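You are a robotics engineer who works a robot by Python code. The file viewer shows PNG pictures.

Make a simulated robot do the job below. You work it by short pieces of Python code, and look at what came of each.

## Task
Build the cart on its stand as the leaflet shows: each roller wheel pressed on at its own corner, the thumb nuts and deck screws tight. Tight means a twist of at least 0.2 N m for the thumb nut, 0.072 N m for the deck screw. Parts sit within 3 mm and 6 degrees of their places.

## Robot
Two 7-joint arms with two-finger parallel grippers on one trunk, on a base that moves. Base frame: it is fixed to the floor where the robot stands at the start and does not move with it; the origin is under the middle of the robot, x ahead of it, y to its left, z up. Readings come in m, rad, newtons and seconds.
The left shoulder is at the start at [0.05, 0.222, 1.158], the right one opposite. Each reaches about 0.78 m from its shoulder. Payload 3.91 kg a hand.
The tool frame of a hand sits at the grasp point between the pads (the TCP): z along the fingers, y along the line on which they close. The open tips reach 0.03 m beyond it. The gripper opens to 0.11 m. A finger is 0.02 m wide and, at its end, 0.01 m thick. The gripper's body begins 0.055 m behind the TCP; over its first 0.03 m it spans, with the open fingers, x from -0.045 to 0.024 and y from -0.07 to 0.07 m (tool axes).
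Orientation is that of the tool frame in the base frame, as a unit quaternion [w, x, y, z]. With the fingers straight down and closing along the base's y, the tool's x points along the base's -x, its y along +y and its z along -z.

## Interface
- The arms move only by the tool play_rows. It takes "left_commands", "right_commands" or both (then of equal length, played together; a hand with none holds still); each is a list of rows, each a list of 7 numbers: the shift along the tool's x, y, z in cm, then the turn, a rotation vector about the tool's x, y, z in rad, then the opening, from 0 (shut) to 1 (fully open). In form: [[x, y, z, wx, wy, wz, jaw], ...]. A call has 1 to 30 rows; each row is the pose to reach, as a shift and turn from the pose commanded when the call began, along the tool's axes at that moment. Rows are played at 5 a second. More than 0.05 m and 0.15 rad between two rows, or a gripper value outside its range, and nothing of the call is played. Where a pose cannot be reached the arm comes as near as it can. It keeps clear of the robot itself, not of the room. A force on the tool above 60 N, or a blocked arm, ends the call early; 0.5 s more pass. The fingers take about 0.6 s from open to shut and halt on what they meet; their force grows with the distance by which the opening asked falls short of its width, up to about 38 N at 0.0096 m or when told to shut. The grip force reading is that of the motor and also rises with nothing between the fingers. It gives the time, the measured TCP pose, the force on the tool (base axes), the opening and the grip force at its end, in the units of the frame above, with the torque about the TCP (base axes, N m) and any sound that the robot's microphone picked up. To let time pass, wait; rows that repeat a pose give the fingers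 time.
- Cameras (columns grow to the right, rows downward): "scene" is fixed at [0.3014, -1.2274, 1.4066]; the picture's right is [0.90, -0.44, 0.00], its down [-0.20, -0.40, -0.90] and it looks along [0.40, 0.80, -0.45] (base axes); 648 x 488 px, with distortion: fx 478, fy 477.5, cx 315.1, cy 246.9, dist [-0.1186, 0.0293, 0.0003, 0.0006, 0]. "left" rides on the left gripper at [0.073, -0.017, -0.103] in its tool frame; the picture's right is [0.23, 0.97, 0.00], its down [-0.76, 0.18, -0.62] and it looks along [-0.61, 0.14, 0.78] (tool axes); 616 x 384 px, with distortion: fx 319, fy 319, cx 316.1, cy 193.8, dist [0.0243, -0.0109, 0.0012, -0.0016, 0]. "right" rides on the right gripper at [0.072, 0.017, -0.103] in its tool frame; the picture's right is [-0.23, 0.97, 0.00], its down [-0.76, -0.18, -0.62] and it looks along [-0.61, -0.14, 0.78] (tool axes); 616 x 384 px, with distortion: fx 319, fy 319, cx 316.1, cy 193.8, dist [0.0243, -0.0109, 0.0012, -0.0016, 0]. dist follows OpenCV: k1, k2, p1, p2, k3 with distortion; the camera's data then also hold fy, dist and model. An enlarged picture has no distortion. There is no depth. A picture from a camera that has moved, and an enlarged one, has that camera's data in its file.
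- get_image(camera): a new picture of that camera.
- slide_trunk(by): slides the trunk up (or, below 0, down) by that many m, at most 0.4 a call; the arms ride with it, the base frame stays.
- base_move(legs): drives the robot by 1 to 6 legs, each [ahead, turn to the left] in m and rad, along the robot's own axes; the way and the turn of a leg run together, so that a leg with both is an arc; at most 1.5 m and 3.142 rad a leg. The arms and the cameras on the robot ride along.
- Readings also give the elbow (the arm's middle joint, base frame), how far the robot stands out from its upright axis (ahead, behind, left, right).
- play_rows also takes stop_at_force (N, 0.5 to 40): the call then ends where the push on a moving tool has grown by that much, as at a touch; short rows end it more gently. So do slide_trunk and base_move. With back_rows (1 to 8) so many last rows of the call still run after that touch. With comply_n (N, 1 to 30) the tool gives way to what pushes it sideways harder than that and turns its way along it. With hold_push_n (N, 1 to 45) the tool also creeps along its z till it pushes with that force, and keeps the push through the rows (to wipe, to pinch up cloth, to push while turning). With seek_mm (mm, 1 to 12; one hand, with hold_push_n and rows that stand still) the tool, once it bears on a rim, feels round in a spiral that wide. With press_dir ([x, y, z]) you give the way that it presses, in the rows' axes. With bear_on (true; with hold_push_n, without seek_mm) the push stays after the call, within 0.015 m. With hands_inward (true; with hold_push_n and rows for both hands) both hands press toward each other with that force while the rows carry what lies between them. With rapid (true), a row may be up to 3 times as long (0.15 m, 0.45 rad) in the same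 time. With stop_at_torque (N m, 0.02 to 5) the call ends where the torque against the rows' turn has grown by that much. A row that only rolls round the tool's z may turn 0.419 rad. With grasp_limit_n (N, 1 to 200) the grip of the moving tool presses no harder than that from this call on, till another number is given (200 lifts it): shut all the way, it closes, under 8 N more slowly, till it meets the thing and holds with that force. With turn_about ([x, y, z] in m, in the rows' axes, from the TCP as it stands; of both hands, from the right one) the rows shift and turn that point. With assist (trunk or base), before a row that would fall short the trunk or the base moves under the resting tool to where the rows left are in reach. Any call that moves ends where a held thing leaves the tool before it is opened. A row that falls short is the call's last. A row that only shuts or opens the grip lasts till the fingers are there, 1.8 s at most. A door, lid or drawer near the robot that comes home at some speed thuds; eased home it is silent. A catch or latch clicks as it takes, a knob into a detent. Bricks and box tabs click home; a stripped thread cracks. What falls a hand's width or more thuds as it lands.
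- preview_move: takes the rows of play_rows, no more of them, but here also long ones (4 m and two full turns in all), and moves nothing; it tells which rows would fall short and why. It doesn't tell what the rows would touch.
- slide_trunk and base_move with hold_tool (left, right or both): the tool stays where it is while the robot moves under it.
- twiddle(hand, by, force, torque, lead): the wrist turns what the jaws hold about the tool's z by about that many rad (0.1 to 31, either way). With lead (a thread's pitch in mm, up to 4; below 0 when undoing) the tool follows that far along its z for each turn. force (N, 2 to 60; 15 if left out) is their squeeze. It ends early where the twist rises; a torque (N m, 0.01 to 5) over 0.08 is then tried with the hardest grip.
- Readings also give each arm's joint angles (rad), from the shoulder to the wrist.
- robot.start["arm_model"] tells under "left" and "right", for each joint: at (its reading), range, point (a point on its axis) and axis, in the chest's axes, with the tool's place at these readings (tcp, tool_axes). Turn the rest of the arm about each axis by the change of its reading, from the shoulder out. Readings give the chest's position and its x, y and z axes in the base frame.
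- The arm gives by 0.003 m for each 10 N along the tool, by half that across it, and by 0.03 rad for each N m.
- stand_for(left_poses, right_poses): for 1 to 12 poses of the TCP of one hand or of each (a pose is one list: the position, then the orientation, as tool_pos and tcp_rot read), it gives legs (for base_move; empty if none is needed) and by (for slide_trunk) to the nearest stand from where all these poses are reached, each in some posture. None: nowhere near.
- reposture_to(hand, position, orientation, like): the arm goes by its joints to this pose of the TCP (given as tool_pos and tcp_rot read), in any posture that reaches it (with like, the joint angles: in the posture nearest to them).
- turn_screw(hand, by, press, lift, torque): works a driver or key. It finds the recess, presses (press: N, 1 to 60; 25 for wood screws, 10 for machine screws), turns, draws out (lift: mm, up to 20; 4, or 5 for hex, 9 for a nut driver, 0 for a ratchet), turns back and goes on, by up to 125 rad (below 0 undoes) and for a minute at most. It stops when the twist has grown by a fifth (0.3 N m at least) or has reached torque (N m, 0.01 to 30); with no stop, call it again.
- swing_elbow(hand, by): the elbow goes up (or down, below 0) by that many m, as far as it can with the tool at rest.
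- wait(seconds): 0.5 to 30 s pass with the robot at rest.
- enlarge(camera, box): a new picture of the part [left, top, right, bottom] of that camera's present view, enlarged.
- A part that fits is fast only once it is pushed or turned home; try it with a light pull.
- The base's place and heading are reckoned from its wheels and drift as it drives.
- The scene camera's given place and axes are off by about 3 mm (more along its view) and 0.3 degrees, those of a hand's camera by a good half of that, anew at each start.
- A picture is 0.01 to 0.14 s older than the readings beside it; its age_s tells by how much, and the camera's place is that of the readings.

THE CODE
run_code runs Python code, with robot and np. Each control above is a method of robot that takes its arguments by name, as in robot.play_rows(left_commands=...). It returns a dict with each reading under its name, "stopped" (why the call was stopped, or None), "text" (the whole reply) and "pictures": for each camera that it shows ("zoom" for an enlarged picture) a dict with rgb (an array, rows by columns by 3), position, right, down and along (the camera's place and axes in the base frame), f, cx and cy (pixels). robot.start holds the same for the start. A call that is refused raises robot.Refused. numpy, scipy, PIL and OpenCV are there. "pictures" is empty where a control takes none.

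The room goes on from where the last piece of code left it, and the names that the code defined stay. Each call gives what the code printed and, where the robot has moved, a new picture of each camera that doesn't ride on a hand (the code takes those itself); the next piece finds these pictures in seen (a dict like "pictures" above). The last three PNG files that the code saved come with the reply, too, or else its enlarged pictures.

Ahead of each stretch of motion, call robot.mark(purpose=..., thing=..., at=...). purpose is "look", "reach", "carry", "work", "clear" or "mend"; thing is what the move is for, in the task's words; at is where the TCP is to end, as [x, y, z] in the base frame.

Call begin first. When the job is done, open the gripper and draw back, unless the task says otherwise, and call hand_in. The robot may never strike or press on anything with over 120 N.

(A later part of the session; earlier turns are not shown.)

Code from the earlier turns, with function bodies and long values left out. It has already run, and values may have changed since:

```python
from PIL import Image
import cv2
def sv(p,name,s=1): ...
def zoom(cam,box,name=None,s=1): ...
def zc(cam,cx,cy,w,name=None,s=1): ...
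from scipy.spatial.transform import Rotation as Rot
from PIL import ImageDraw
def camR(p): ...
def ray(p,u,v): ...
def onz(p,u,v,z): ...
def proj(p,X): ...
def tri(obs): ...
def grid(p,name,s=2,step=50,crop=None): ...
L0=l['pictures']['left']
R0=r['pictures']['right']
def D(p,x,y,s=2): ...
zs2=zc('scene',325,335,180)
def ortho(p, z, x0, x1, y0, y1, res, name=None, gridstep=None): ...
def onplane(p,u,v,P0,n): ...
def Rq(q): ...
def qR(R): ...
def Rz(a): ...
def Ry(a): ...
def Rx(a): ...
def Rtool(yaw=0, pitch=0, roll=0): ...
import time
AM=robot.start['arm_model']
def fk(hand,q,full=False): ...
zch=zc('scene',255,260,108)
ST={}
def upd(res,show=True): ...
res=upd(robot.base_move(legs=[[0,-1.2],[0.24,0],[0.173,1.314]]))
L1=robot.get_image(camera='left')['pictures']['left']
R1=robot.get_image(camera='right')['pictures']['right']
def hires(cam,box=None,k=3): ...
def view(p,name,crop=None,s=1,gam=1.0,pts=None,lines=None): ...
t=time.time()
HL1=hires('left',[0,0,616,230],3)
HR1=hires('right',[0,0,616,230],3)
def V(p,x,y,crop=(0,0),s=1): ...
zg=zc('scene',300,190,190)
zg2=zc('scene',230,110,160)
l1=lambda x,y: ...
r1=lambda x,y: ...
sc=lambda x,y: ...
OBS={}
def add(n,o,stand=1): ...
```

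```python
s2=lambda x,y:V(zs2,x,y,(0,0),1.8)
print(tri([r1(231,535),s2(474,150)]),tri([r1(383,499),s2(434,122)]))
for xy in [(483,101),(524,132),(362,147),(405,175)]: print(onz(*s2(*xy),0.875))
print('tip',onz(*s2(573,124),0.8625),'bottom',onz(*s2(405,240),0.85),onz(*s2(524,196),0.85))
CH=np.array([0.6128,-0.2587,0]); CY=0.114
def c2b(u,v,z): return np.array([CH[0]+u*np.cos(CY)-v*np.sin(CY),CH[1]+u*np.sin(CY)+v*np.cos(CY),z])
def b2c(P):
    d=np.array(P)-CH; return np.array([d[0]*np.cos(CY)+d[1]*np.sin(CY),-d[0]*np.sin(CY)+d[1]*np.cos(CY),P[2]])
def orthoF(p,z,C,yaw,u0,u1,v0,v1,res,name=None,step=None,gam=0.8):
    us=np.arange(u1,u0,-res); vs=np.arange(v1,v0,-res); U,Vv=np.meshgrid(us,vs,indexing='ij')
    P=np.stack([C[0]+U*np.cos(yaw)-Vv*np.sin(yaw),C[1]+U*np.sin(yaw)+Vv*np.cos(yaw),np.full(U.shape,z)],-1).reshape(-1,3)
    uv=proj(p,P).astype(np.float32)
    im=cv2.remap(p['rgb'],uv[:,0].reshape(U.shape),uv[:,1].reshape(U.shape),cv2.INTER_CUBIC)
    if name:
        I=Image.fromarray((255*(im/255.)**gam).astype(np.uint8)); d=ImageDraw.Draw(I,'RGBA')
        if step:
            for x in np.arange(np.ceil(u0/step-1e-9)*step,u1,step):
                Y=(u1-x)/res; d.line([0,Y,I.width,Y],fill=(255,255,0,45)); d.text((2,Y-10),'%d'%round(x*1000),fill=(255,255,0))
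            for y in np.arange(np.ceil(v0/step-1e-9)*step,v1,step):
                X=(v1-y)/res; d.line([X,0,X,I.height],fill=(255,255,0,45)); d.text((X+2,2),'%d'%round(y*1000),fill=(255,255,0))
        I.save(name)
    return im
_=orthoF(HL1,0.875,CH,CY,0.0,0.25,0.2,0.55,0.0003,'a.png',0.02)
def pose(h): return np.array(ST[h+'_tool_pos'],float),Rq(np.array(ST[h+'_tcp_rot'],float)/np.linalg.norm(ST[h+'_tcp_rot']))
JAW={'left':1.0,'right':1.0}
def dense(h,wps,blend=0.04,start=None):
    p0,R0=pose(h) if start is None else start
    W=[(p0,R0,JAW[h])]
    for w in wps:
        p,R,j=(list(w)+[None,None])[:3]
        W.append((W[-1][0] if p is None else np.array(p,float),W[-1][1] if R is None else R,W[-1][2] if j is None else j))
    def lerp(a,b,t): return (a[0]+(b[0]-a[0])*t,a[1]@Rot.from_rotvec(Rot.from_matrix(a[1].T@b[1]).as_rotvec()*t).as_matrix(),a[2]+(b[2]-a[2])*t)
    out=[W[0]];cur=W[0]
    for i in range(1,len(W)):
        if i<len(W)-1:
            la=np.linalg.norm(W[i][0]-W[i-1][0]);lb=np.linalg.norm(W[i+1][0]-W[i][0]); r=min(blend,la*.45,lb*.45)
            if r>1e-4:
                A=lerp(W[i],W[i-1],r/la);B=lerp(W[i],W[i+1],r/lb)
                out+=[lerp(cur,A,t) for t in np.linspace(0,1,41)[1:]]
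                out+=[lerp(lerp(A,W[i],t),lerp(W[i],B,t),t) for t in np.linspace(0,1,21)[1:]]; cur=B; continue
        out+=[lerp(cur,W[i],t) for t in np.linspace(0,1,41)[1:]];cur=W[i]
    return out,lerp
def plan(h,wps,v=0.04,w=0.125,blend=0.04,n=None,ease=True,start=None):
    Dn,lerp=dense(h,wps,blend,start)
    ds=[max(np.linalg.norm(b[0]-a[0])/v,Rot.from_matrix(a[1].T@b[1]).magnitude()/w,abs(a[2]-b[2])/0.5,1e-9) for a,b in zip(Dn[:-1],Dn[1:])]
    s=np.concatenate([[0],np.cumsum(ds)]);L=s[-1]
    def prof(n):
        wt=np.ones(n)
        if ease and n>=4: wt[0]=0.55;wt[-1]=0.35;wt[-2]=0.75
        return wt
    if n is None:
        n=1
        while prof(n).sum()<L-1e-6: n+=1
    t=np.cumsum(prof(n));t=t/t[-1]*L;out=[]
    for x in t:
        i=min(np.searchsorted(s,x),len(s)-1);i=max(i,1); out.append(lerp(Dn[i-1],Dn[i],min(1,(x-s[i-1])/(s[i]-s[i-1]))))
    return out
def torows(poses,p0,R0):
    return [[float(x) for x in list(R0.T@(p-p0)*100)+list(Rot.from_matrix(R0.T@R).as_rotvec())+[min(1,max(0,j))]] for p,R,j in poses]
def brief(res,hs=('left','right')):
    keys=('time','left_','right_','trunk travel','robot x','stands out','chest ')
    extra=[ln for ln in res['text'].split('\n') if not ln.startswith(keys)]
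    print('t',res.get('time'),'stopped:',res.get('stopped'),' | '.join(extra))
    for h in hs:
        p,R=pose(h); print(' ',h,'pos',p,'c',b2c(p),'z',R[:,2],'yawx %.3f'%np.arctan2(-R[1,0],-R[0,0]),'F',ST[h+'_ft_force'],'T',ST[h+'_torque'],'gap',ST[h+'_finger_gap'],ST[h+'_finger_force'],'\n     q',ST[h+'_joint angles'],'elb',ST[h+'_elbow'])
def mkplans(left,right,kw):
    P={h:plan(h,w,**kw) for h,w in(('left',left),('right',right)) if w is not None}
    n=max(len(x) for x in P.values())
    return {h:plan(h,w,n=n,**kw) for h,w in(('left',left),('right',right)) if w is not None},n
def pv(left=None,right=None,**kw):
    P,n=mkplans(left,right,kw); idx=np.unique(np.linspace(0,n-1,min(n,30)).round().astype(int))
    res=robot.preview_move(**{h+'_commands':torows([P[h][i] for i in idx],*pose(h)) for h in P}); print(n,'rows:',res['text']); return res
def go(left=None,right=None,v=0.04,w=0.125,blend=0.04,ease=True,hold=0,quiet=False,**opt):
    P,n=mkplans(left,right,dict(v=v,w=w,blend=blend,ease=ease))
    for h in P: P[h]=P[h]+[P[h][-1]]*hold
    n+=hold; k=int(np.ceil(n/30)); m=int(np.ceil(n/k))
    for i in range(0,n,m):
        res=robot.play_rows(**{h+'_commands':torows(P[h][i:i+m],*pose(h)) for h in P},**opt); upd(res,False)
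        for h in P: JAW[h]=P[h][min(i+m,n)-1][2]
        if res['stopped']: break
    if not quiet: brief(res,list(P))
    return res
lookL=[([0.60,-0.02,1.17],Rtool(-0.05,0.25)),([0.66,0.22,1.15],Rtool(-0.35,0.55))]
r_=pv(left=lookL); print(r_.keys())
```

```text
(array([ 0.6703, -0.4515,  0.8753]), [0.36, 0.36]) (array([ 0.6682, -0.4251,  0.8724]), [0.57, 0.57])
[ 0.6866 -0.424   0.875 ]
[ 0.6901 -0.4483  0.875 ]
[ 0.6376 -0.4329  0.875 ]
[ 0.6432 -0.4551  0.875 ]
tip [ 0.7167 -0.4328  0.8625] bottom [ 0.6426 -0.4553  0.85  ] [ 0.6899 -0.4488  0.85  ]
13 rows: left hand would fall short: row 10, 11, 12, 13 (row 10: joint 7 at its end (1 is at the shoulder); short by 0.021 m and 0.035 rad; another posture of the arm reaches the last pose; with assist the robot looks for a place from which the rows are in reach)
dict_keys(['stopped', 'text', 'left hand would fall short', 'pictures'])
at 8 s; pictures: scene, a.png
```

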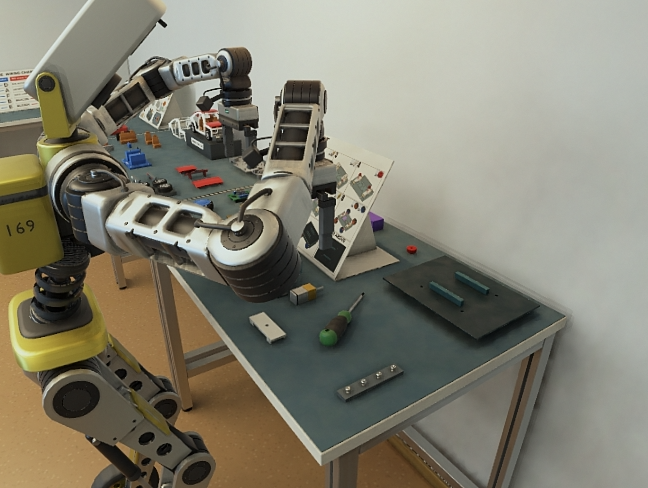

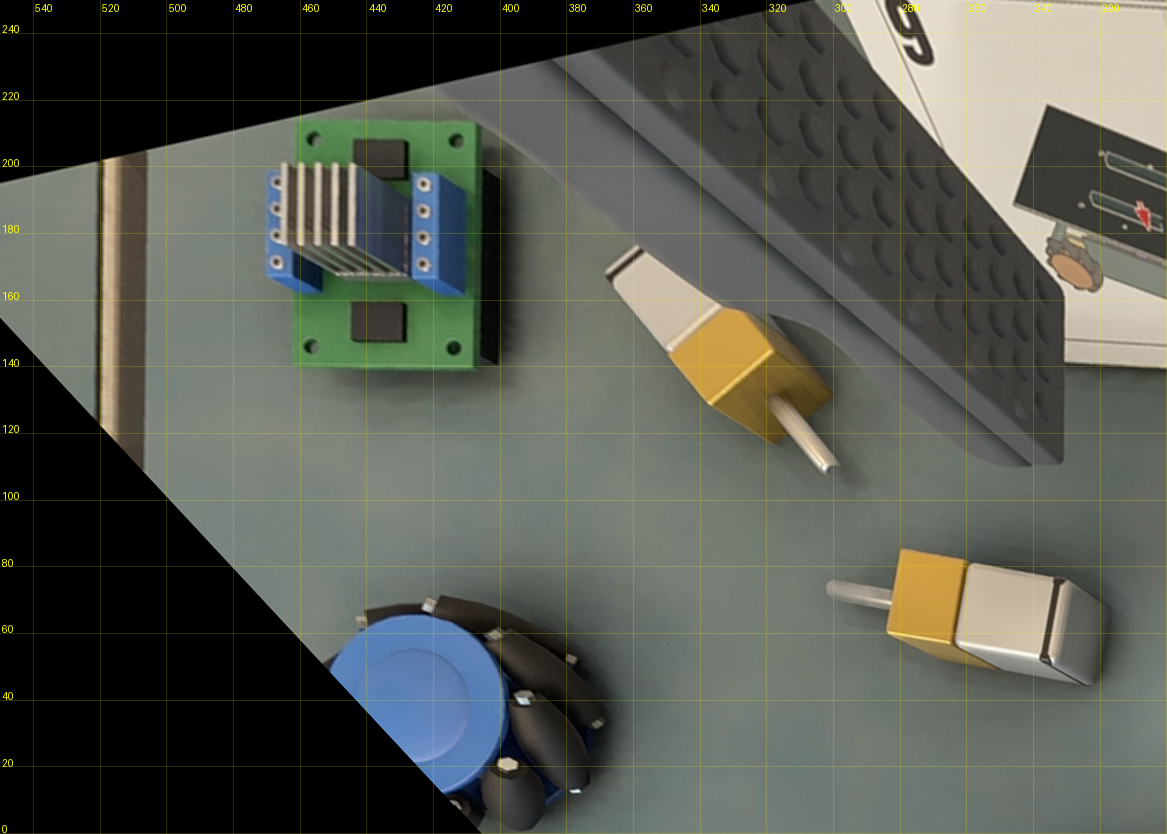

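```python
from scipy.optimize import least_squares
def chest():
    return np.array(ST['chest position'],float),np.array(ST['chest axes'],float).T
def chest_at(x,y,th,z): return np.array([x,y,z]),Rz(th)
def ik(h,P,R,q0,ch=None,elb=None,wq=0.002):
    cp,cR=chest() if ch is None else ch
    Pc=cR.T@(np.array(P)-cp);Rc=cR.T@R; rg=np.array(AM[h]['range']); q=np.clip(np.array(q0,float),rg[:,0]+1e-3,rg[:,1]-1e-3); qs=q.copy()
    for it in range(80):
        p,r,pts,axs=fk(h,q,True)
        e=np.concatenate([Pc-p,0.2*Rot.from_matrix(Rc@r.T).as_rotvec()])
        J=np.vstack([np.cross(axs,p-pts).T,0.2*axs.T])
        if elb is not None:
            Je=np.zeros(7);Je[:3]=(cR@np.cross(axs[:3],pts[3]-pts[:3]).T)[2]
            J=np.vstack([J,0.3*Je]);e=np.append(e,0.3*(elb-(cR@pts[3]+cp)[2]))
        free=np.ones(7,bool)
        for _ in range(3):
            Jf=J*free; dq=Jf.T@np.linalg.solve(Jf@Jf.T+1e-4*np.eye(len(e)),e)
            bad=((q+dq<rg[:,0])|(q+dq>rg[:,1]))&free&((q<rg[:,0]+2e-3)|(q>rg[:,1]-2e-3))
            if not bad.any(): break
            free&=~bad
        dq*=min(1,0.3/max(1e-9,np.abs(dq).max())); q=np.clip(q+dq,rg[:,0]+1e-3,rg[:,1]-1e-3)
        if np.abs(dq).max()<1e-4: break
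    p,r,pts,axs=fk(h,q,True)
    return q,float(np.linalg.norm(Pc-p)),float(Rot.from_matrix(Rc@r.T).magnitude()),(cR@pts.T).T+cp
CAMT={}
for h,p in(('left',L1),('right',R1)):
    P,R=pose(h); CAMT[h]=(R.T@(p['position']-P),R.T@camR(p)); print(CAMT[h])
def vcam(h,P,R):
    t,C=CAMT[h];W=R@C
    return dict(position=np.array(P)+R@t,right=W[:,0],down=W[:,1],along=W[:,2],f=319.,cx=316.1,cy=193.8)
def vis(h,P,R,X):
    uv=proj(vcam(h,P,R),X); sg=1 if h=='left' else -1
    lim=233+sg*(uv[:,0]-316)*0.17-10
    return (uv[:,0]>10)&(uv[:,0]<606)&(uv[:,1]>5)&(uv[:,1]<lim),uv
tg=np.array([c2b(u,v,0.86) for u in(0.25,0.33,0.41) for v in(0.1,0.25,0.4,0.5)])
best=[]
for P in([0.62,0.16,1.15],[0.62,0.22,1.15],[0.66,0.16,1.2]):
  for yaw in(0.2,0.5,0.8):
    for pit in(0.3,0.55):
      for side in(0,-0.3,-0.6):
        R=Rx(side)@Rtool(yaw,pit); ok,uv=vis('left',P,R,tg)
        if ok.sum()>=10:
            q,e1,e2,pts=ik('left',P,R,ST['left_joint angles'])
            print(P,yaw,pit,side,ok.sum(),q.round(2),round(e1,3),round(e2,3),pts[3])
```

```text
(array([ 0.0737, -0.016 , -0.1057]), array([[ 0.2276, -0.7614, -0.6071],
       [ 0.9738,  0.1792,  0.1404],
       [ 0.0019, -0.6232,  0.7821]]))
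(array([ 0.0717,  0.0137, -0.1044]), array([[-0.2249, -0.7637, -0.605 ],
       [ 0.9744, -0.1757, -0.1404],
       [ 0.0009, -0.6212,  0.7836]]))
[0.62, 0.16, 1.15] 0.2 0.3 0 12 [ 2.02  1.29 -1.54  1.69 -1.53  1.76 -2.65] 0.0 0.0 [0.3153 0.2155 1.2029]
[0.62, 0.16, 1.15] 0.2 0.3 -0.3 12 [ 1.94  1.32 -1.46  1.54 -1.3   1.71 -2.7 ] 0.0 0.0 [0.3092 0.218  1.1936]
[0.62, 0.16, 1.15] 0.2 0.3 -0.6 11 [ 1.85  1.35 -1.41  1.4  -1.05  1.68 -2.75] 0.0 0.0 [0.3053 0.2196 1.1845]
[0.62, 0.16, 1.15] 0.2 0.55 -0.6 11 [ 1.86  1.5  -1.43  1.63 -1.13  1.41 -2.68] 0.0 0.0 [0.2614 0.2247 1.1726]
[0.62, 0.16, 1.15] 0.5 0.3 -0.3 11 [ 1.99  1.3  -1.51  1.56 -1.36  1.75 -2.38] 0.0 0.0 [0.3154 0.2159 1.1997]
[0.62, 0.22, 1.15] 0.2 0.3 0 10 [ 2.02  1.32 -1.54  1.51 -1.57  1.75 -2.86] 0.0 0.0 [0.3085 0.2174 1.1992]
[0.62, 0.22, 1.15] 0.2 0.3 -0.3 11 [ 1.95  1.31 -1.47  1.32 -1.33  1.76 -2.91] 0.0 0.0 [0.3122 0.2172 1.1951]
[0.62, 0.22, 1.15] 0.2 0.3 -0.6 12 [ 1.87  1.3  -1.42  1.12 -1.09  1.79 -2.95] 0.0 0.0 [0.3191 0.2164 1.1899]
[0.62, 0.22, 1.15] 0.5 0.3 -0.6 10 [ 1.91  1.28 -1.46  1.15 -1.16  1.81 -2.64] 0.0 0.0 [0.3225 0.215  1.1948]
[0.66, 0.16, 1.2] 0.2 0.3 0 11 [ 2.08  1.1  -1.52  1.41 -1.54  1.83 -2.73] 0.0 0.0 [0.3614 0.195  1.2337]
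[0.66, 0.16, 1.2] 0.2 0.3 -0.3 11 [ 2.01  1.12 -1.44  1.26 -1.33  1.81 -2.75] 0.0 0.0 [0.3603 0.198  1.2236]
[0.66, 0.16, 1.2] 0.2 0.3 -0.6 12 [ 1.93  1.13 -1.37  1.11 -1.1   1.8  -2.77] 0.0 0.0 [0.3605 0.2005 1.2119]
[0.66, 0.16, 1.2] 0.5 0.3 -0.3 10 [ 2.05  1.09 -1.49  1.27 -1.37  1.83 -2.45] 0.0 0.0 [0.3645 0.1945 1.2309]
[0.66, 0.16, 1.2] 0.5 0.3 -0.6 10 [ 1.97  1.11 -1.42  1.12 -1.15  1.83 -2.47] 0.0 0.0 [0.3651 0.197  1.2196]
at 8 s; pictures: none, as the robot has not moved
```

```python
g=robot.get_image(camera='left'); print(g['text'],g.keys())
lookL=[([0.63,0.19,1.14],Rtool(0.25,0.3),0.45)]
hovR=[([0.655,-0.443,0.985],Rtool(0.2),0.45)]
r_=pv(left=lookL,right=hovR)
if 'would fall short' not in r_['text']:
    robot.mark(purpose='reach',thing='motor',at=[0.655,-0.443,0.985])
    go(left=lookL,right=hovR)
    HL2=hires('left',[0,0,616,260],2.2); view(HL2,'a.png',None,1,0.85)
    HR2=hires('right',[100,0,616,230],2.5); view(HR2,'b.png',None,1,0.85)
```

```text
taken dict_keys(['stopped', 'text', 'taken', 'pictures'])
12 rows: every row is in reach
t 11.3 stopped: None left joints allow a turn about the tool's z of: [0.175, -5.585] | right joints allow a turn about the tool's z of: [5.061, -0.873]
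  left pos [0.627  0.1915 1.1403] c [0.0653 0.4457 1.1403] z [ 0.2857  0.074  -0.9555] yawx 0.251 F [-0.1, 0.9, -0.7] T [0.02, 0.0, 0.03] gap 0.0493 0.0 
     q [2.018, 1.297, -1.569, 1.595, -1.567, 1.731, -2.707] elb [0.3149, 0.2152, 1.1984]
  right pos [ 0.6558 -0.4428  0.9834] c [ 0.0218 -0.1878  0.9834] z [-0.008  -0.0008 -1.    ] yawx 0.206 F [-0.2, 0.2, 0.2] T [0.0, -0.01, -0.01] gap 0.0501 0.1 
     q [1.428, 0.838, -1.337, 1.946, -1.607, 1.728, -2.149] elb [0.5327, -0.7006, 1.1311]
at 11 s; pictures: scene, a.png, b.png
```

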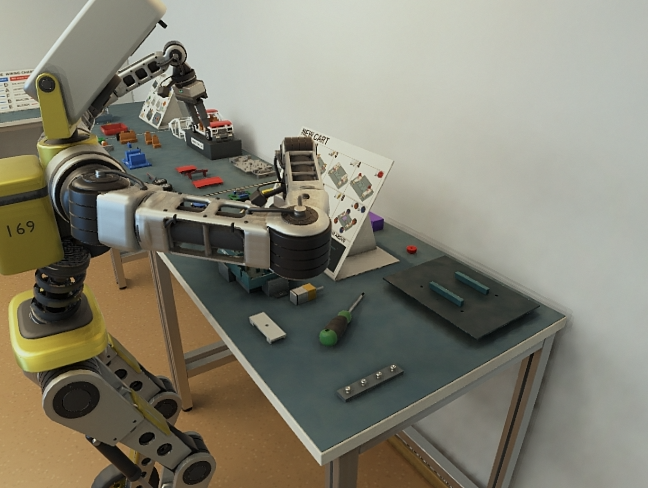

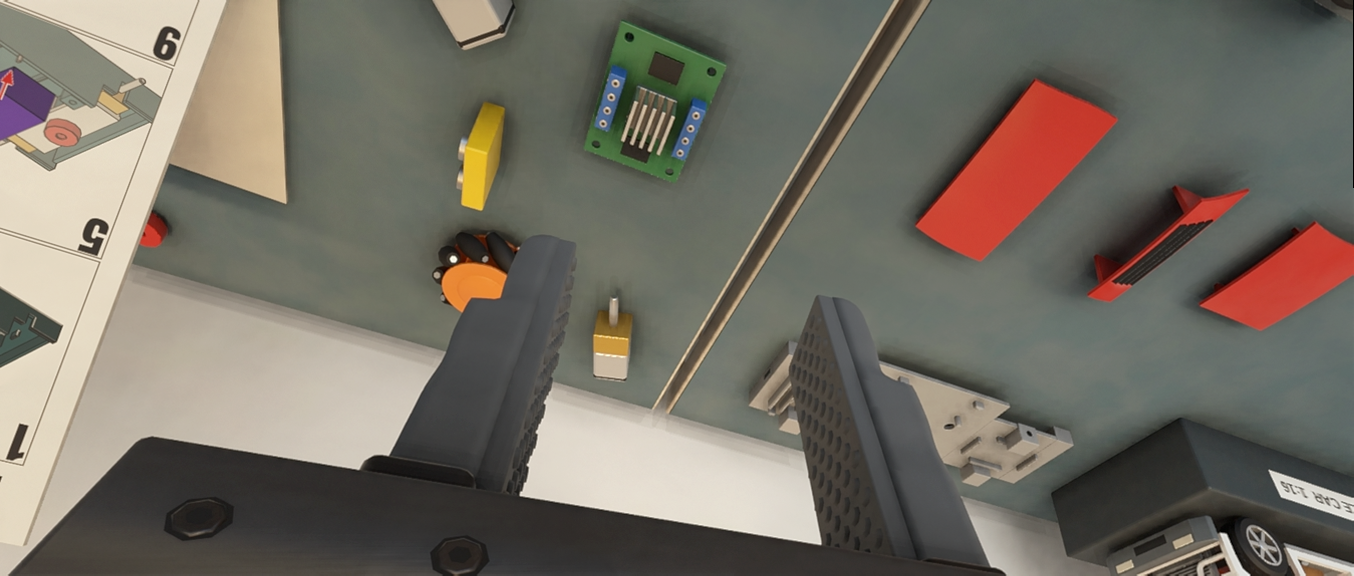

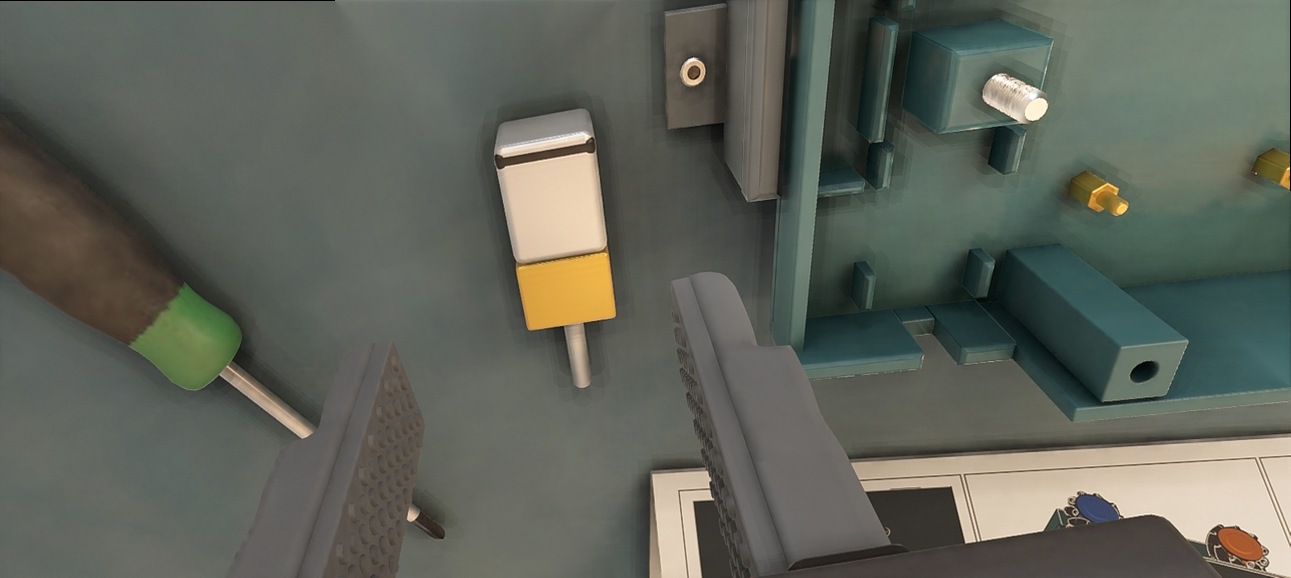

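```python
for n,(x,y,z) in dict(motD_gear=(612,345,.875),motD_rear=(610,376,.875),motD_tip=(614,297,.8625),wheelO2=(478,288,.874),nut2=(150,228,.86),sensA=(493,106,.89),sensB=(473,208,.89),baseCorner=(287,203,.852),baseEdge=(278,0,.852),baseEdge2=(170,164,.852),wallA=(135,266,.85),wallB=(655,412,.85),wallA2=(130,281,.85),board=(657,101,.862)).items():
    P=onz(HL2,x,y,z); print(n,P,b2c(P))
for n,xy in dict(postFR=(1144,370),studR=(1037,108),soFR=(1120,208),screwR=(694,72),cFR=(801,378)).items(): add(n,V(HR2,*xy))
for n in ('postFR','studR','soFR','screwR','cFR'): print(n,tri([o[:3] for o in OBS[n]]))
_=orthoF(HR2,0.875,CH,CY,-0.02,0.11,-0.23,-0.13,0.00015,'a.png',0.01)
_=orthoF(HR2,0.877,CH,CY,-0.02,0.08,-0.13,-0.03,0.00012,'b.png',0.01,0.65)
_=orthoF(HL1,0.877,CH,CY,-0.03,0.08,-0.12,0.12,0.0002,'c.png',0.01,0.65)
```

```text
motD_gear [0.9243 0.2549 0.875 ] [0.3679 0.4749 0.875 ]
motD_rear [0.9593 0.2671 0.875 ] [0.404 0.483 0.875]
motD_tip [0.8899 0.241  0.8625] [0.3321 0.465  0.8625]
wheelO2 [0.9189 0.1535 0.874 ] [0.351  0.3748 0.874 ]
nut2 [ 0.9951 -0.0566  0.86  ] [0.4028 0.1573 0.86  ]
sensA [0.7692 0.1309 0.89  ] [0.1997 0.3693 0.89  ]
sensB [0.838 0.136 0.89 ] [0.2686 0.3666 0.89  ]
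baseCorner [0.9317 0.0248 0.852 ] [0.3491 0.2454 0.852 ]
baseEdge [0.7936 0.0176 0.852 ] [0.211  0.2539 0.852 ]
baseEdge2 [ 0.9368 -0.043   0.852 ] [0.3465 0.1774 0.852 ]
wallA [ 1.0571 -0.0773  0.85  ] [0.4621 0.1297 0.85  ]
wallB [1.0166 0.3294 0.85  ] [0.4681 0.5383 0.85  ]
wallA2 [ 1.0779 -0.0831  0.85  ] [0.4821 0.1216 0.85  ]
board [0.7425 0.2068 0.862 ] [0.1818 0.4478 0.862 ]
postFR (array([ 0.6715, -0.3117,  0.9343]), [1.56, 0.71, 1.93])
studR (array([ 0.6232, -0.3433,  0.9173]), [0.34, 1.2, 1.22])
soFR (array([ 0.6495, -0.3058,  0.8978]), [1.07, 1.04, 1.1, 1.9])
screwR (array([ 0.6281, -0.4006,  0.8519]), [0.64, 1.25, 1.22])
cFR (array([ 0.6904, -0.3767,  0.9054]), [1.08, 1.57, 1.68, 3.05])
at 11 s; pictures: a.png, b.png, c.png
```

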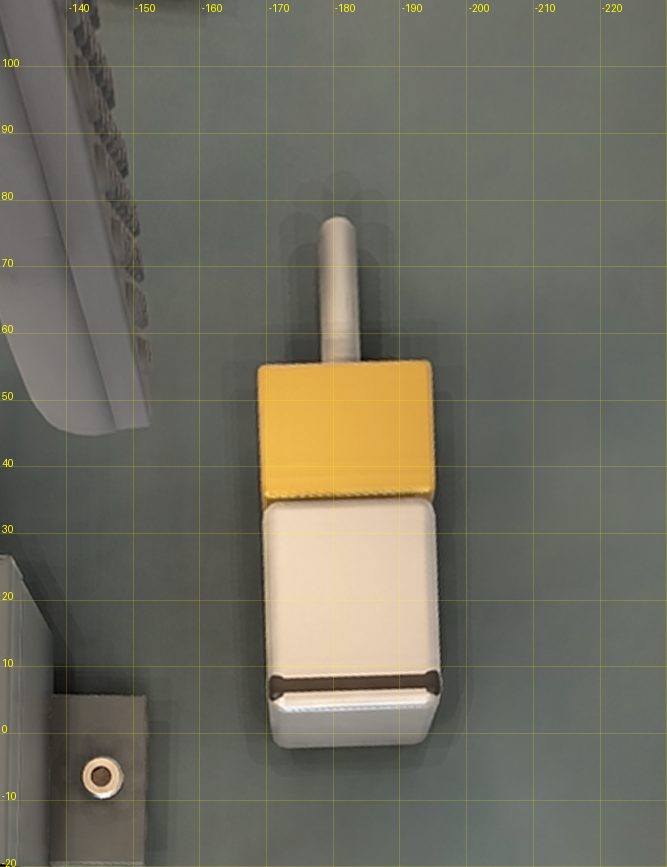

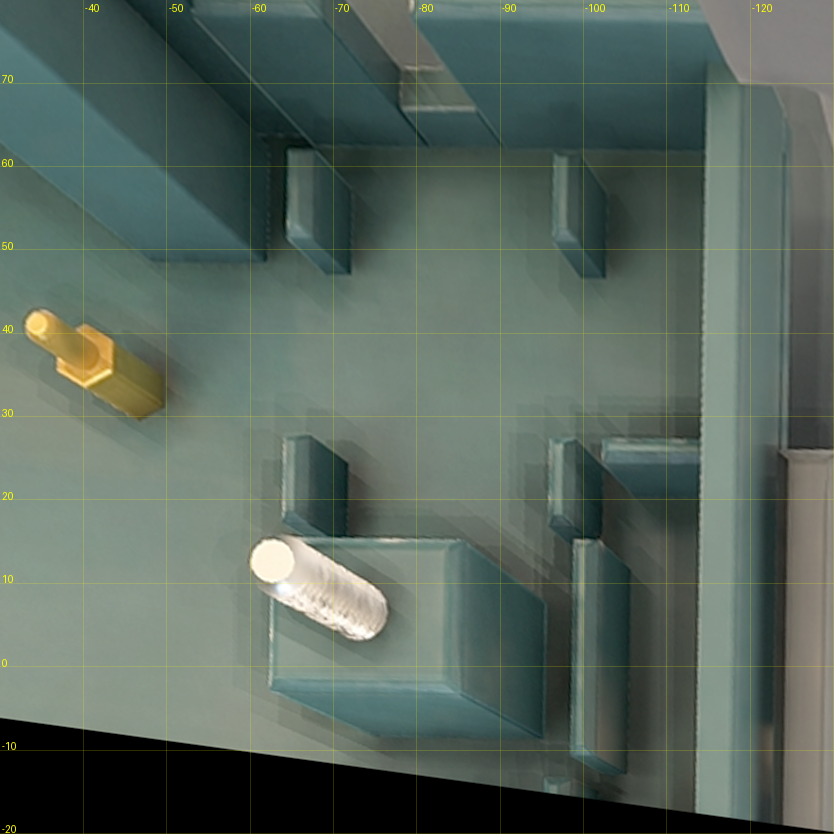

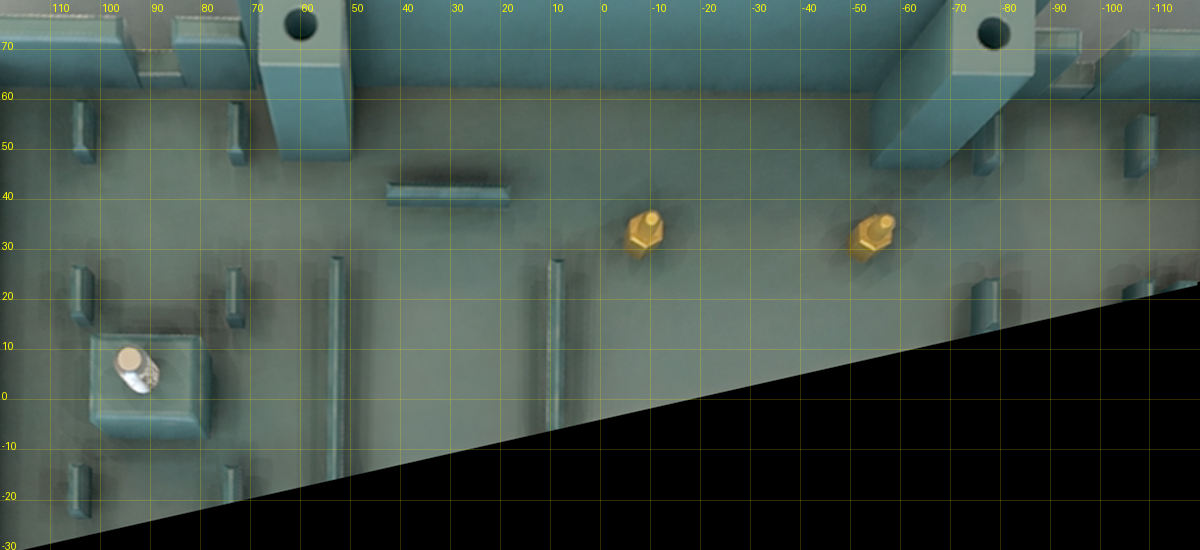

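```python
def rel(p,P,q):
    R=Rq(np.array(q)/np.linalg.norm(q)); return R.T@(p['position']-np.array(P)), R.T@p['along'],R.T@p['right']
s=robot.start
print('L0',*rel(L0,s['left_tool_pos'],s['left_tcp_rot']));print('R0',*rel(R0,s['right_tool_pos'],s['right_tcp_rot']))
for n,p in dict(HL1=HL1,HR1=HR1,HL2=HL2,HR2=HR2).items(): print(n,*rel(p,p['tcp'],p['q']))
for h in('left','right'):
    cp,cR=chest(); p,r=fk(h,ST[h+'_joint angles']); print(h,cp+cR@p,pose(h)[0],Rot.from_matrix((cR@r).T@pose(h)[1]).as_rotvec())
print(ST['robot x, y, heading'],ST['chest position'],ST['chest axes'])
for i in range(3): print(robot.get_image(camera='right')['pictures']['right']['position'])
print(res['text'] if False else ST['text'])
```

```text
L0 [ 0.073  -0.017  -0.1028] [-0.6086  0.1405  0.781 ] [0.2259 0.9742 0.0007]
R0 [ 0.0725  0.0173 -0.1034] [-0.6064 -0.1381  0.7831] [-0.2278  0.9737 -0.0047]
HL1 [ 0.0737 -0.016  -0.1057] [-0.6071  0.1404  0.7821] [0.2276 0.9738 0.0019]
HR1 [ 0.0717  0.0137 -0.1044] [-0.605  -0.1404  0.7836] [-0.2249  0.9744  0.0009]
HL2 [ 0.072  -0.0179 -0.1046] [-0.6069  0.1402  0.7824] [0.2272 0.9738 0.0018]
HR2 [ 0.0734  0.0186 -0.1045] [-0.6084 -0.1415  0.781 ] [-0.2266  0.9739  0.0001]
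left [0.6279 0.1911 1.14  ] [0.627  0.1915 1.1403] [-0.0009 -0.0018 -0.0013]
right [ 0.6549 -0.4424  0.9837] [ 0.6558 -0.4428  0.9834] [-0.0007  0.0003 -0.0001]
[0.2286, -0.2994, 0.105] [0.2285, -0.2992, 1.1564] [[0.9946, 0.1041, 0.0], [-0.1041, 0.9946, 0.0], [0.0, 0.0, 1.0]]
[ 0.581  -0.4395  1.0885]
[ 0.581  -0.4395  1.0885]
[ 0.581  -0.4395  1.0885]
time: 11.3
left_tool_pos: [0.627, 0.1915, 1.1403]
left_tcp_rot: [0.148, -0.124, 0.981, 0.019]
left_ft_force: [-0.1, 0.9, -0.7]
left_torque: [0.02, 0.0, 0.03]
left_finger_gap: 0.0493
left_finger_force: 0.0
left_joint angles: [2.018, 1.297, -1.569, 1.595, -1.567, 1.731, -2.707]
left_elbow: [0.3149, 0.2152, 1.1984]
right_tool_pos: [0.6558, -0.4428, 0.9834]
right_tcp_rot: [-0.004, -0.103, 0.995, 0.0]
right_ft_force: [-0.2, 0.2, 0.2]
right_torque: [0.0, -0.01, -0.01]
right_finger_gap: 0.0501
right_finger_force: 0.1
right_joint angles: [1.428, 0.838, -1.337, 1.946, -1.607, 1.728, -2.149]
right_elbow: [0.5327, -0.7006, 1.1311]
left joints allow a turn about the tool's z of: [0.175, -5.585]
right joints allow a turn about the tool's z of: [5.061, -0.873]
trunk travel left (down, up): [-0.4, 0.082]
robot x, y, heading: [0.2286, -0.2994, 0.105]
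stands out: [0.476, 0.293, 0.559, 0.495]
chest position: [0.2285, -0.2992, 1.1564]
chest axes: [[0.9946, 0.1041, 0.0], [-0.1041, 0.9946, 0.0], [0.0, 0.0, 1.0]]
at 11 s; pictures: none, as the robot has not moved
```

```python
PN=['pu','pv','pz','sv','sz','ou','ov1','ov2','oz','nu','nz','cu','cv','cz','wv','wz','bu','bv','bz','fz','qu','qv']
PV=dict(pu=.054,pv=.0575,pz=.933,sv=.087,sz=.918,ou=.031,ov1=-.007,ov2=-.051,oz=.897,nu=.063,nz=.94,cu=.065,cv=.122,cz=.905,wv=.146,wz=.853,bu=.009,bv=.011,bz=.90,fz=.876,qu=.047,qv=.050)
def model(m):
    M={}
    for a,su in(('N',-1),('F',1)):
        M['pin'+a]=(su*m['nu'],0,m['nz'])
        M['so'+a+'L']=(su*m['ou'],m['ov1'],m['oz']);M['so'+a+'R']=(su*m['ou'],m['ov2'],m['oz'])
        for b,sv_ in(('L',1),('R',-1)):
            M['post'+a+b]=(su*m['pu'],sv_*m['pv'],m['pz']); M['c'+a+b]=(su*m['cu'],sv_*m['cv'],m['cz'])
            M['pb'+a+b]=(su*m['qu'],sv_*m['qv'],m['fz'])   # post foot, inner corner nearest the middle
            M['pbo'+a+b]=(su*m['qu'],sv_*(2*m['pv']-m['qv']),m['fz'])
    for b,sv_ in(('L',1),('R',-1)):
        M['stud'+b]=(0,sv_*m['sv'],m['sz']);M['screw'+b]=(0,sv_*m['wv'],m['wz'])
    return {k:np.array(v) for k,v in M.items()}
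add('pbFL',sc(637,268),-1);add('pboFL',sc(607,250),-1);add('pbFR',sc(845,447),-1)
add('cNR',sc(521,623),-1);add('cNL',sc(51,176),-1);add('cFL',l1(1117,445))
add('pbFL',l1(849,279));add('pboFL',l1(904,288));add('pbFR',l1(437,176));add('pboFR',l1(380,165))
add('pboFR',V(HR2,1007,249));add('pbFR',V(HR2,1057,244));add('pboFR',r1(1057,428));add('pbFR',r1(1143,408))
def moved(p,d):
    q=dict(p);Rr=Rot.from_rotvec(d[3:]).as_matrix();q['position']=p['position']+d[:3]
    for k in('right','down','along'): q[k]=Rr@p[k]
    return q
pics=[];
for n,o in OBS.items():
    for x in o:
        if not any(x[0] is p for p in pics): pics.append(x[0])
def resid(x,show=False):
    m=dict(zip(PN,x[:len(PN)]));M=model(m);cx,cy,cyaw=x[len(PN):len(PN)+3];dd=x[len(PN)+3:].reshape(-1,6);r=[]
    cams=[moved(p,d) for p,d in zip(pics,dd)]
    for n,o in OBS.items():
        X=Rz(cyaw)@M[n]+[cx,cy,0]
        for p,u,v,s in o:
            i=[k for k in range(len(pics)) if pics[k] is p][0]; e=proj(cams[i],X)[0]-[u,v]; r+=list(e/1.0)
            if show and np.abs(e).max()>1.3: print(n,i,e)
    for p,d in zip(pics,dd):
        r+=list(d/([.004]*3+[.005]*3 if 'cam' not in p else [.0015]*3+[.003]*3))
    r+=[(m[k]-PV[k])/0.02 for k in PN]
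    return np.array(r)
x0=np.concatenate([[PV[k] for k in PN],[CH[0],CH[1],CY],np.zeros(6*len(pics))])
sol=least_squares(resid,x0,x_scale=1e-3,loss='soft_l1');resid(sol.x,True)
print({k:round(v*1000,1) for k,v in zip(PN,sol.x)},sol.x[len(PN):len(PN)+3]);print(sol.x[len(PN)+3:].reshape(-1,6)*1000,[p.get('cam') for p in pics])
```

```text
cFR 0 [-1.5338 -0.4031]
cFR 3 [ 0.3203 -1.5458]
cFR 2 [-4.7507  0.6024]
pbFL 0 [-1.7303  2.067 ]
pbFL 1 [ 2.4988 -0.8784]
pboFL 1 [-0.7929  1.4572]
pbFR 0 [ 0.9314 -1.421 ]
pboFR 1 [ 0.7067 -1.4557]
{'pu': np.float64(53.8), 'pv': np.float64(58.0), 'pz': np.float64(936.0), 'sv': np.float64(87.7), 'sz': np.float64(923.2), 'ou': np.float64(32.0), 'ov1': np.float64(-5.7), 'ov2': np.float64(-49.9), 'oz': np.float64(900.1), 'nu': np.float64(63.7), 'nz': np.float64(942.5), 'cu': np.float64(64.9), 'cv': np.float64(124.5), 'cz': np.float64(907.6), 'wv': np.float64(142.8), 'wz': np.float64(856.4), 'bu': np.float64(9.0), 'bv': np.float64(11.0), 'bz': np.float64(900.0), 'fz': np.float64(882.3), 'qu': np.float64(47.6), 'qv': np.float64(51.5)} [ 0.612  -0.2598  0.1037]
[[-7.9749 -0.3683  2.5427  2.6476  1.2436 -8.0387]
 [ 1.0578  0.0585 -0.4754 -0.8984  0.229   0.8463]
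 [-0.1279 -1.8149  0.4247  0.395  -1.0125  1.8419]
 [-0.2371  1.7888 -0.416   1.0247 -0.7356  2.1562]] [None, 'left', 'right', 'right']
at 11 s; pictures: none, as the robot has not moved
```

```python
MM=dict(zip(PN,sol.x[:len(PN)]));M3=model(MM)
CH=np.array([sol.x[len(PN)],sol.x[len(PN)+1],0]);CY=sol.x[len(PN)+2]
dd=sol.x[len(PN)+3:].reshape(-1,6); zchC,HL1c,HR1c,HR2c=[moved(p,d) for p,d in zip(pics,dd)]
def unit(v): v=np.array(v,float); return v/np.linalg.norm(v)
def nomC(h):
    s=1 if h=='left' else -1
    al=unit([-0.6072,0.1402*s,0.7821]);ri=unit([0.2265*s,0.974,0]);ri=unit(ri-al*(al@ri));dn=np.cross(al,ri)
    return np.array([0.073,-0.017,-0.103] if h=='left' else [0.0723,0.017,-0.1033]),np.array([ri,dn,al]).T
CAMT={h:nomC(h) for h in('left','right')}
def toolcam(p,h=None):
    h=h or p['cam'];t,C=CAMT[h];q=dict(p);q.update(position=t,right=C[:,0],down=C[:,1],along=C[:,2]);return q
def fingerlines(gap):
    L=[]
    for s in(-1,1):
        y=s*gap/2
        L.append([[.01,y,-.05],[.01,y,.03],[-.01,y,.03],[-.01,y,-.05]]);L.append([[.01,y,.03],[.01,y+s*.01,.03],[.01,y+s*.01,0.005]])
    return L
FR=hires('right',[200,70,500,250],3.5);FL=hires('left',[140,70,440,250],3.5)
view(toolcam(FR),'a.png',None,1.1,0.7,lines=fingerlines(0.0501));view(toolcam(FL),'b.png',None,1.1,0.7,lines=fingerlines(0.0493))
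print('gear corner',tri([(HR2c,516,265),(HR1c,)+r1(231,539)[1:]]),tri([(HR2c,609,251),(HR1c,)+r1(384,502)[1:]]))
for z in(0.876,0.878,0.88):
    a,b,c,d_=[onz(HR2c,*xy,z) for xy in[(516,266),(610,252),(527,331),(616,319)]]
    print(z,b2c(a),b2c(b),b2c(c),b2c(d_),np.linalg.norm(c-d_))
```

```text
gear corner (array([ 0.5297, -0.5606,  1.2083]), [2.08, 2.08]) (array([ 0.5335, -0.5639,  1.2017]), [0.42, 0.42])
0.876 [-0.025  -0.4641  0.876 ] [-0.0222 -0.4303  0.876 ] [-0.0025 -0.472   0.876 ] [ 0.0006 -0.4387  0.876 ] 0.03342018450786577
0.878 [-0.0256 -0.463   0.878 ] [-0.0227 -0.4294  0.878 ] [-0.0031 -0.4709  0.878 ] [-0.0001 -0.4378  0.878 ] 0.03321775081681759
0.88 [-0.0261 -0.462   0.88  ] [-0.0232 -0.4286  0.88  ] [-0.0038 -0.4698  0.88  ] [-0.0007 -0.4369  0.88  ] 0.03301531712576941
at 11 s; pictures: a.png, b.png
```

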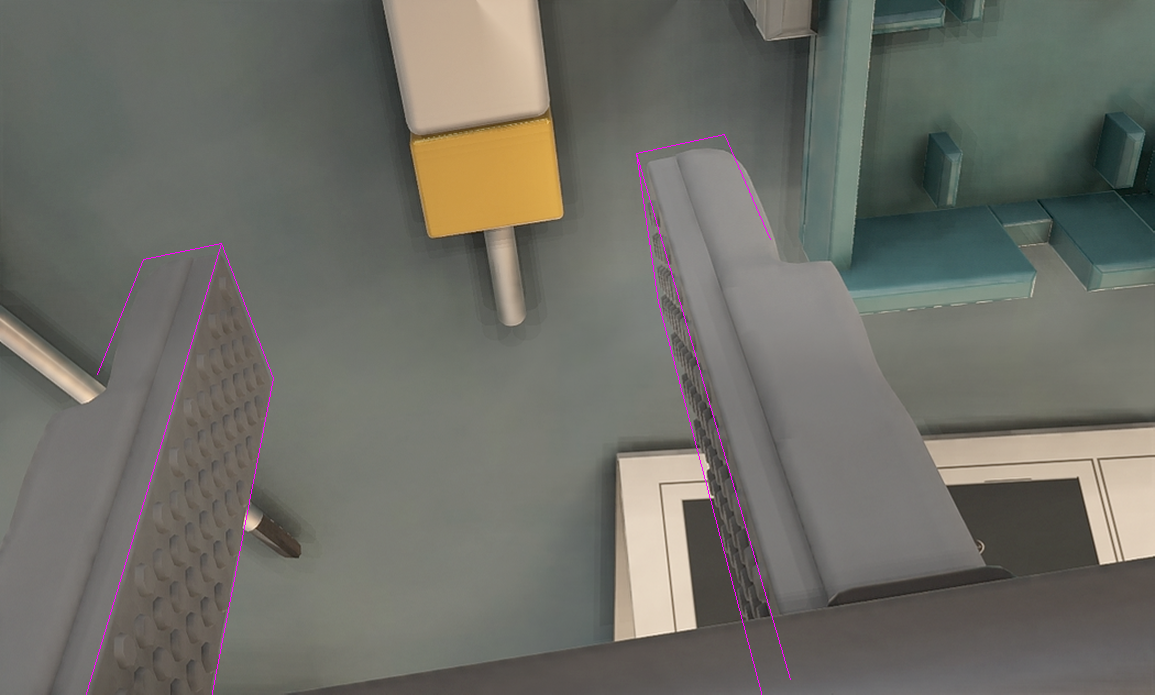

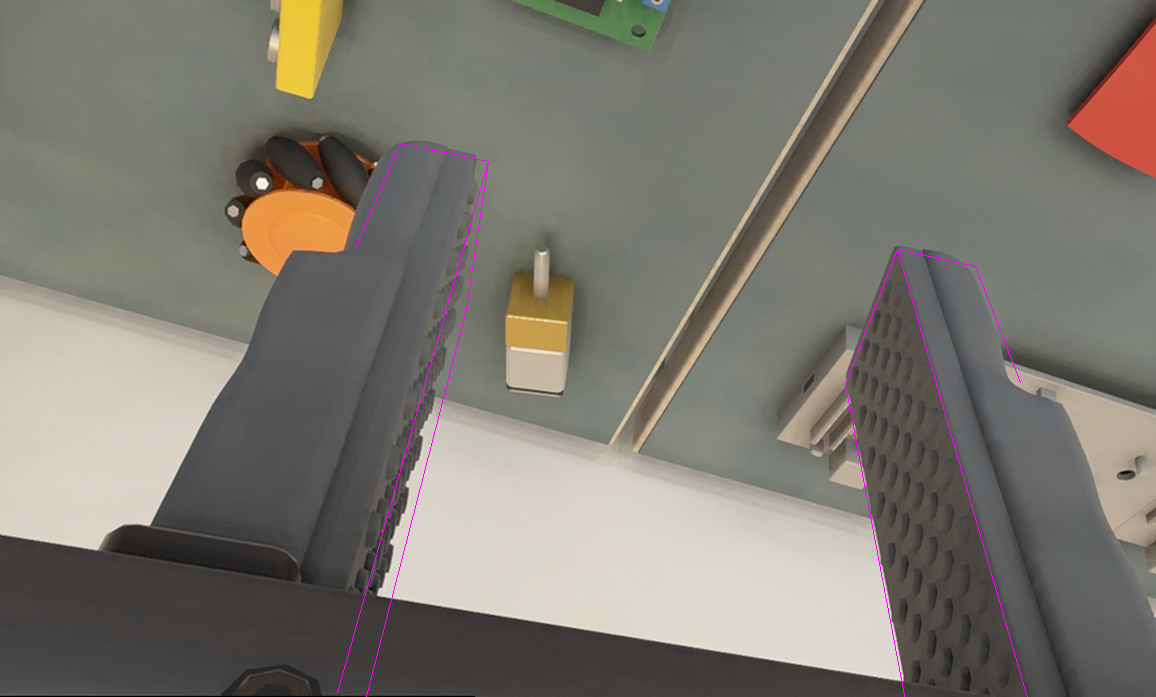

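```python
HR2c,HR1c=HR1c,HR2c
def fitmount(p,h,gap,corners,edges,s):
    def r(x):
        c=moved(toolcam(p,h),np.concatenate([x[:3],x[3:6]]));g=gap/2+x[6];out=[]
        for (sx,sy),xy in corners: out+=list(proj(c,[sx*.01,sy*g,.03])[0]-np.array(V(p,*xy,(0,0),s)[1:]))
        for (sx,sy),xy in edges:
            a,b=proj(c,[[sx*.01,sy*g,.03],[sx*.01,sy*g,-.02]]);t=unit(b-a);d=np.array(V(p,*xy,(0,0),s)[1:])-a;out.append(t[0]*d[1]-t[1]*d[0])
        return np.array(list(np.array(out)/2.5)+list(x[:3]/.0012)+list(x[3:6]/.002)+[x[6]/.0005])
    so=least_squares(r,np.zeros(7),x_scale=1e-3);print(h,so.x*1000,so.fun.round(1));return so.x
dR=fitmount(FR,'right',.0501,[((1,-1),(222,250)),((-1,-1),(272,380)),((1,1),(646,162))],[((1,-1),(90,690)),((-1,-1),(212,690)),((1,1),(776,612))],1.1)
dL=fitmount(FL,'left',.0493,[((1,1),(899,246)),((-1,1),(847,372)),((1,-1),(485,155))],[((1,1),(1034,690)),((-1,1),(905,690)),((1,-1),(350,590))],1.1)
DM={'left':dL[:6],'right':dR[:6]}
print('gear corner',tri([(HR2c,516,265),(HR1c,)+r1(231,539)[1:]]),tri([(HR2c,609,251),(HR1c,)+r1(384,502)[1:]]))
for z in(0.876,0.878,0.88):
    a,b,c,d_=[onz(HR2c,*xy,z) for xy in[(516,266),(610,252),(527,331),(616,319)]]
    print(z,b2c(a),b2c(b),b2c(c),b2c(d_),np.linalg.norm(c-d_))
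```

```text
right [ 0.8024 -0.0605  0.0347  1.0588  0.1586 -0.6919  0.4391] [-0.2 -0.2  0.4  1.3 -1.1 -0.9 -0.1  0.4  0.3  0.7 -0.1  0.   0.5  0.1 -0.3  0.9]
left [-0.711   0.4232 -0.5718  0.2733  0.0279 -0.0081  0.4293] [ 0.  -1.4  0.1  2.  -0.8 -0.9 -1.   0.8  0.8 -0.6  0.4 -0.5  0.1  0.  -0.   0.9]
gear corner (array([ 0.6702, -0.4497,  0.877 ]), [0.2, 0.2]) (array([ 0.6672, -0.4241,  0.876 ]), [0.29, 0.29])
0.876 [ 0.0386 -0.1951  0.876 ] [ 0.0379 -0.1689  0.876 ] [ 0.0588 -0.1947  0.876 ] [ 0.0582 -0.1686  0.876 ] 0.02612853879732696
0.878 [ 0.0378 -0.1949  0.878 ] [ 0.037 -0.169  0.878] [ 0.0578 -0.1945  0.878 ] [ 0.0571 -0.1687  0.878 ] 0.02588311361808038
0.88 [ 0.037  -0.1947  0.88  ] [ 0.0362 -0.1691  0.88  ] [ 0.0567 -0.1944  0.88  ] [ 0.0561 -0.1687  0.88  ] 0.025637688438833732
at 11 s; pictures: none, as the robot has not moved
```

```python
CAMN={h:nomC(h) for h in('left','right')}
CAMT={h:(CAMN[h][0]+DM[h][:3],Rot.from_rotvec(DM[h][3:]).as_matrix()@CAMN[h][1]) for h in CAMN}
def fused(h,p=None):
    P1,R1_=pose(h);cp,cR=chest();a,b=fk(h,ST[h+'_joint angles']);Ps=[P1,cp+cR@a];Rs=[R1_,cR@b]
    if p is not None:
        t,C=CAMN[h];R3=Rot.from_matrix(camR(p)@C.T).as_matrix();Rs.append(R3)
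    Rm=Rot.from_matrix(np.array(Rs)).mean().as_matrix()
    if p is not None: Ps.append(p['position']-Rm@t)
    return np.mean(Ps,0),Rm,np.std(Ps,0)
def pic(h,box=None,k=2.5):
    p=hires(h,box or [0,0,616,250],k);P,R,sd=fused(h,p);t,C=CAMT[h];W=R@C
    p.update(raw=(p['position'],p['right'],p['down'],p['along']),position=P+R@t,right=W[:,0],down=W[:,1],along=W[:,2],P=P,R=R)
    print(h,'fused',P,'c',b2c(P),'sd',sd*1000,p['rgb'].shape);return p
_pose=pose
def posef(h): return fused(h)[:2]
def RC(psi=0,pitch=0,roll=0): return Rtool(CY+psi,pitch,roll)
ZT=0.851
oldCH=np.array([0.6128,-0.2587,0]);oldCY=0.114
def fromold(x,y):
    u,v=0.25-0.0003*y,0.55-0.0003*x;P=oldCH+Rz(oldCY)@[u,v,0.875];return b2c(onz(HL1c,*proj(HL1,P)[0],0.877))
for n,c in dict(B=[(710,404),(773,353),(606,271),(638,246)],A=[(887,632),(903,549),(1051,662),(1066,579)]).items():
    c=np.array([fromold(*x) for x in c]);f=c[:2].mean(0);r=c[2:].mean(0);print(n,f,r,np.linalg.norm(f-r),np.arctan2(*(f-r)[1::-1]))
gC=c2b(0.026,-0.1822,0.8935)
r_=pv(right=[(gC,RC(0.02)),(gC+[0,0,.06],),(c2b(0.029,-0.0877,0.955),RC(0))],left=[(c2b(0.155,0.35,0.99),RC(0.65))])
```

```text
B [0.1332 0.3275 0.877 ] [0.1684 0.3634 0.877 ] 0.05036674152204587 -2.347326677940355
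A [0.0706 0.2811 0.877 ] [0.0622 0.2324 0.877 ] 0.04946530154183608 1.4006550525169863
7 rows: every row is in reach
at 11 s; pictures: scene
```

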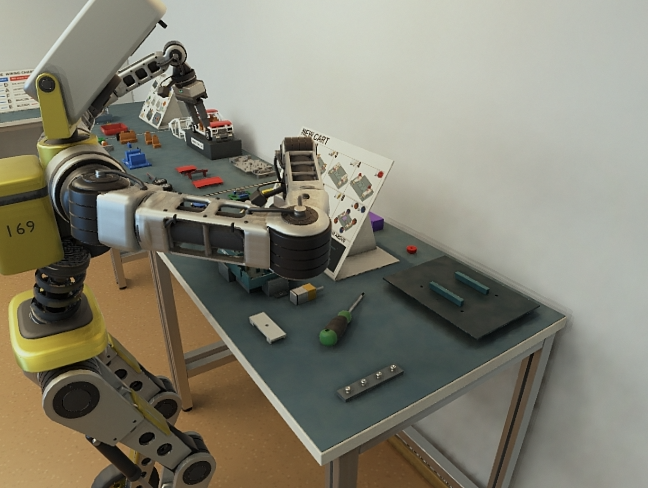

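```python
LAST={}
def pose(h):
    if h in LAST and LAST[h][2]==ST['time']: return LAST[h][0].copy(),LAST[h][1].copy()
    return fused(h)[:2]
def fused(h,p=None):
    P1,R1_=_pose(h);cp,cR=chest();a,b=fk(h,ST[h+'_joint angles']);Ps=[P1,cp+cR@a];Rs=[R1_,cR@b]
    if p is not None:
        t,C=CAMN[h];R3=Rot.from_matrix(camR(p)@C.T).as_matrix();Rs.append(R3)
    Rm=Rot.from_matrix(np.array(Rs)).mean().as_matrix()
    if p is not None: Ps.append(p['position']-Rm@t); LAST[h]=(np.mean(Ps,0),Rm,ST['time'])
    return np.mean(Ps,0),Rm,np.std(Ps,0)
def grip(h,j,n=1,quiet=False,**opt):
    res=robot.play_rows(**{h+'_commands':[[0,0,0,0,0,0,float(j)]]*n},**opt);upd(res,False);JAW[h]=j
    if not quiet: brief(res,[h])
    return res
fused('right',HR2)
robot.mark(purpose='reach',thing='motor',at=gC.tolist())
go(right=[(gC+[0,0,.035],RC(0.02),0.4),(gC,)],left=[(c2b(0.150,0.345,0.99),RC(0.79))])
grip('right',0)
p=pic('right',[150,30,500,250],3);view(p,'a.png',None,1,0.8)
```

```text
t 13.4 stopped: None left joints allow a turn about the tool's z of: [0.873, -4.887] | right joints allow a turn about the tool's z of: [5.236, -0.873]
  left pos [0.7285 0.0973 0.9898] c [0.1528 0.3431 0.9898] z [ 0.0018  0.0005 -1.    ] yawx 0.888 F [0.5, 0.6, 1.0] T [-0.01, 0.01, 0.03] gap 0.0493 0.1 
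     q [1.67, 0.84, -1.669, 1.222, -1.501, 1.569, -1.979] elb [0.4465, 0.1565, 1.178]
  right pos [ 0.6581 -0.4404  0.8936] c [ 0.0271 -0.1844  0.8936] z [ 0.0006  0.0001 -1.    ] yawx 0.119 F [-0.7, -0.2, 0.1] T [-0.01, 0.04, 0.04] gap 0.0447 0.1 
     q [1.264, 0.826, -1.447, 1.908, -1.801, 1.541, -2.084] elb [0.5281, -0.6983, 1.0973]
t 13.9 stopped: None right joints allow a turn about the tool's z of: [5.236, -0.873]
  right pos [ 0.6579 -0.4401  0.8936] c [ 0.027  -0.1841  0.8936] z [ 0.0006  0.0003 -1.    ] yawx 0.119 F [0.3, 1.8, -0.2] T [0.01, -0.01, 0.03] gap 0.0255 38.4 
     q [1.264, 0.826, -1.447, 1.909, -1.801, 1.541, -2.084] elb [0.5281, -0.6983, 1.0973]
right fused [ 0.6575 -0.4396  0.8935] c [ 0.0266 -0.1836  0.8935] sd [0.6578 0.7279 0.3811] (663, 1051, 3)
at 14 s; pictures: scene, a.png
```

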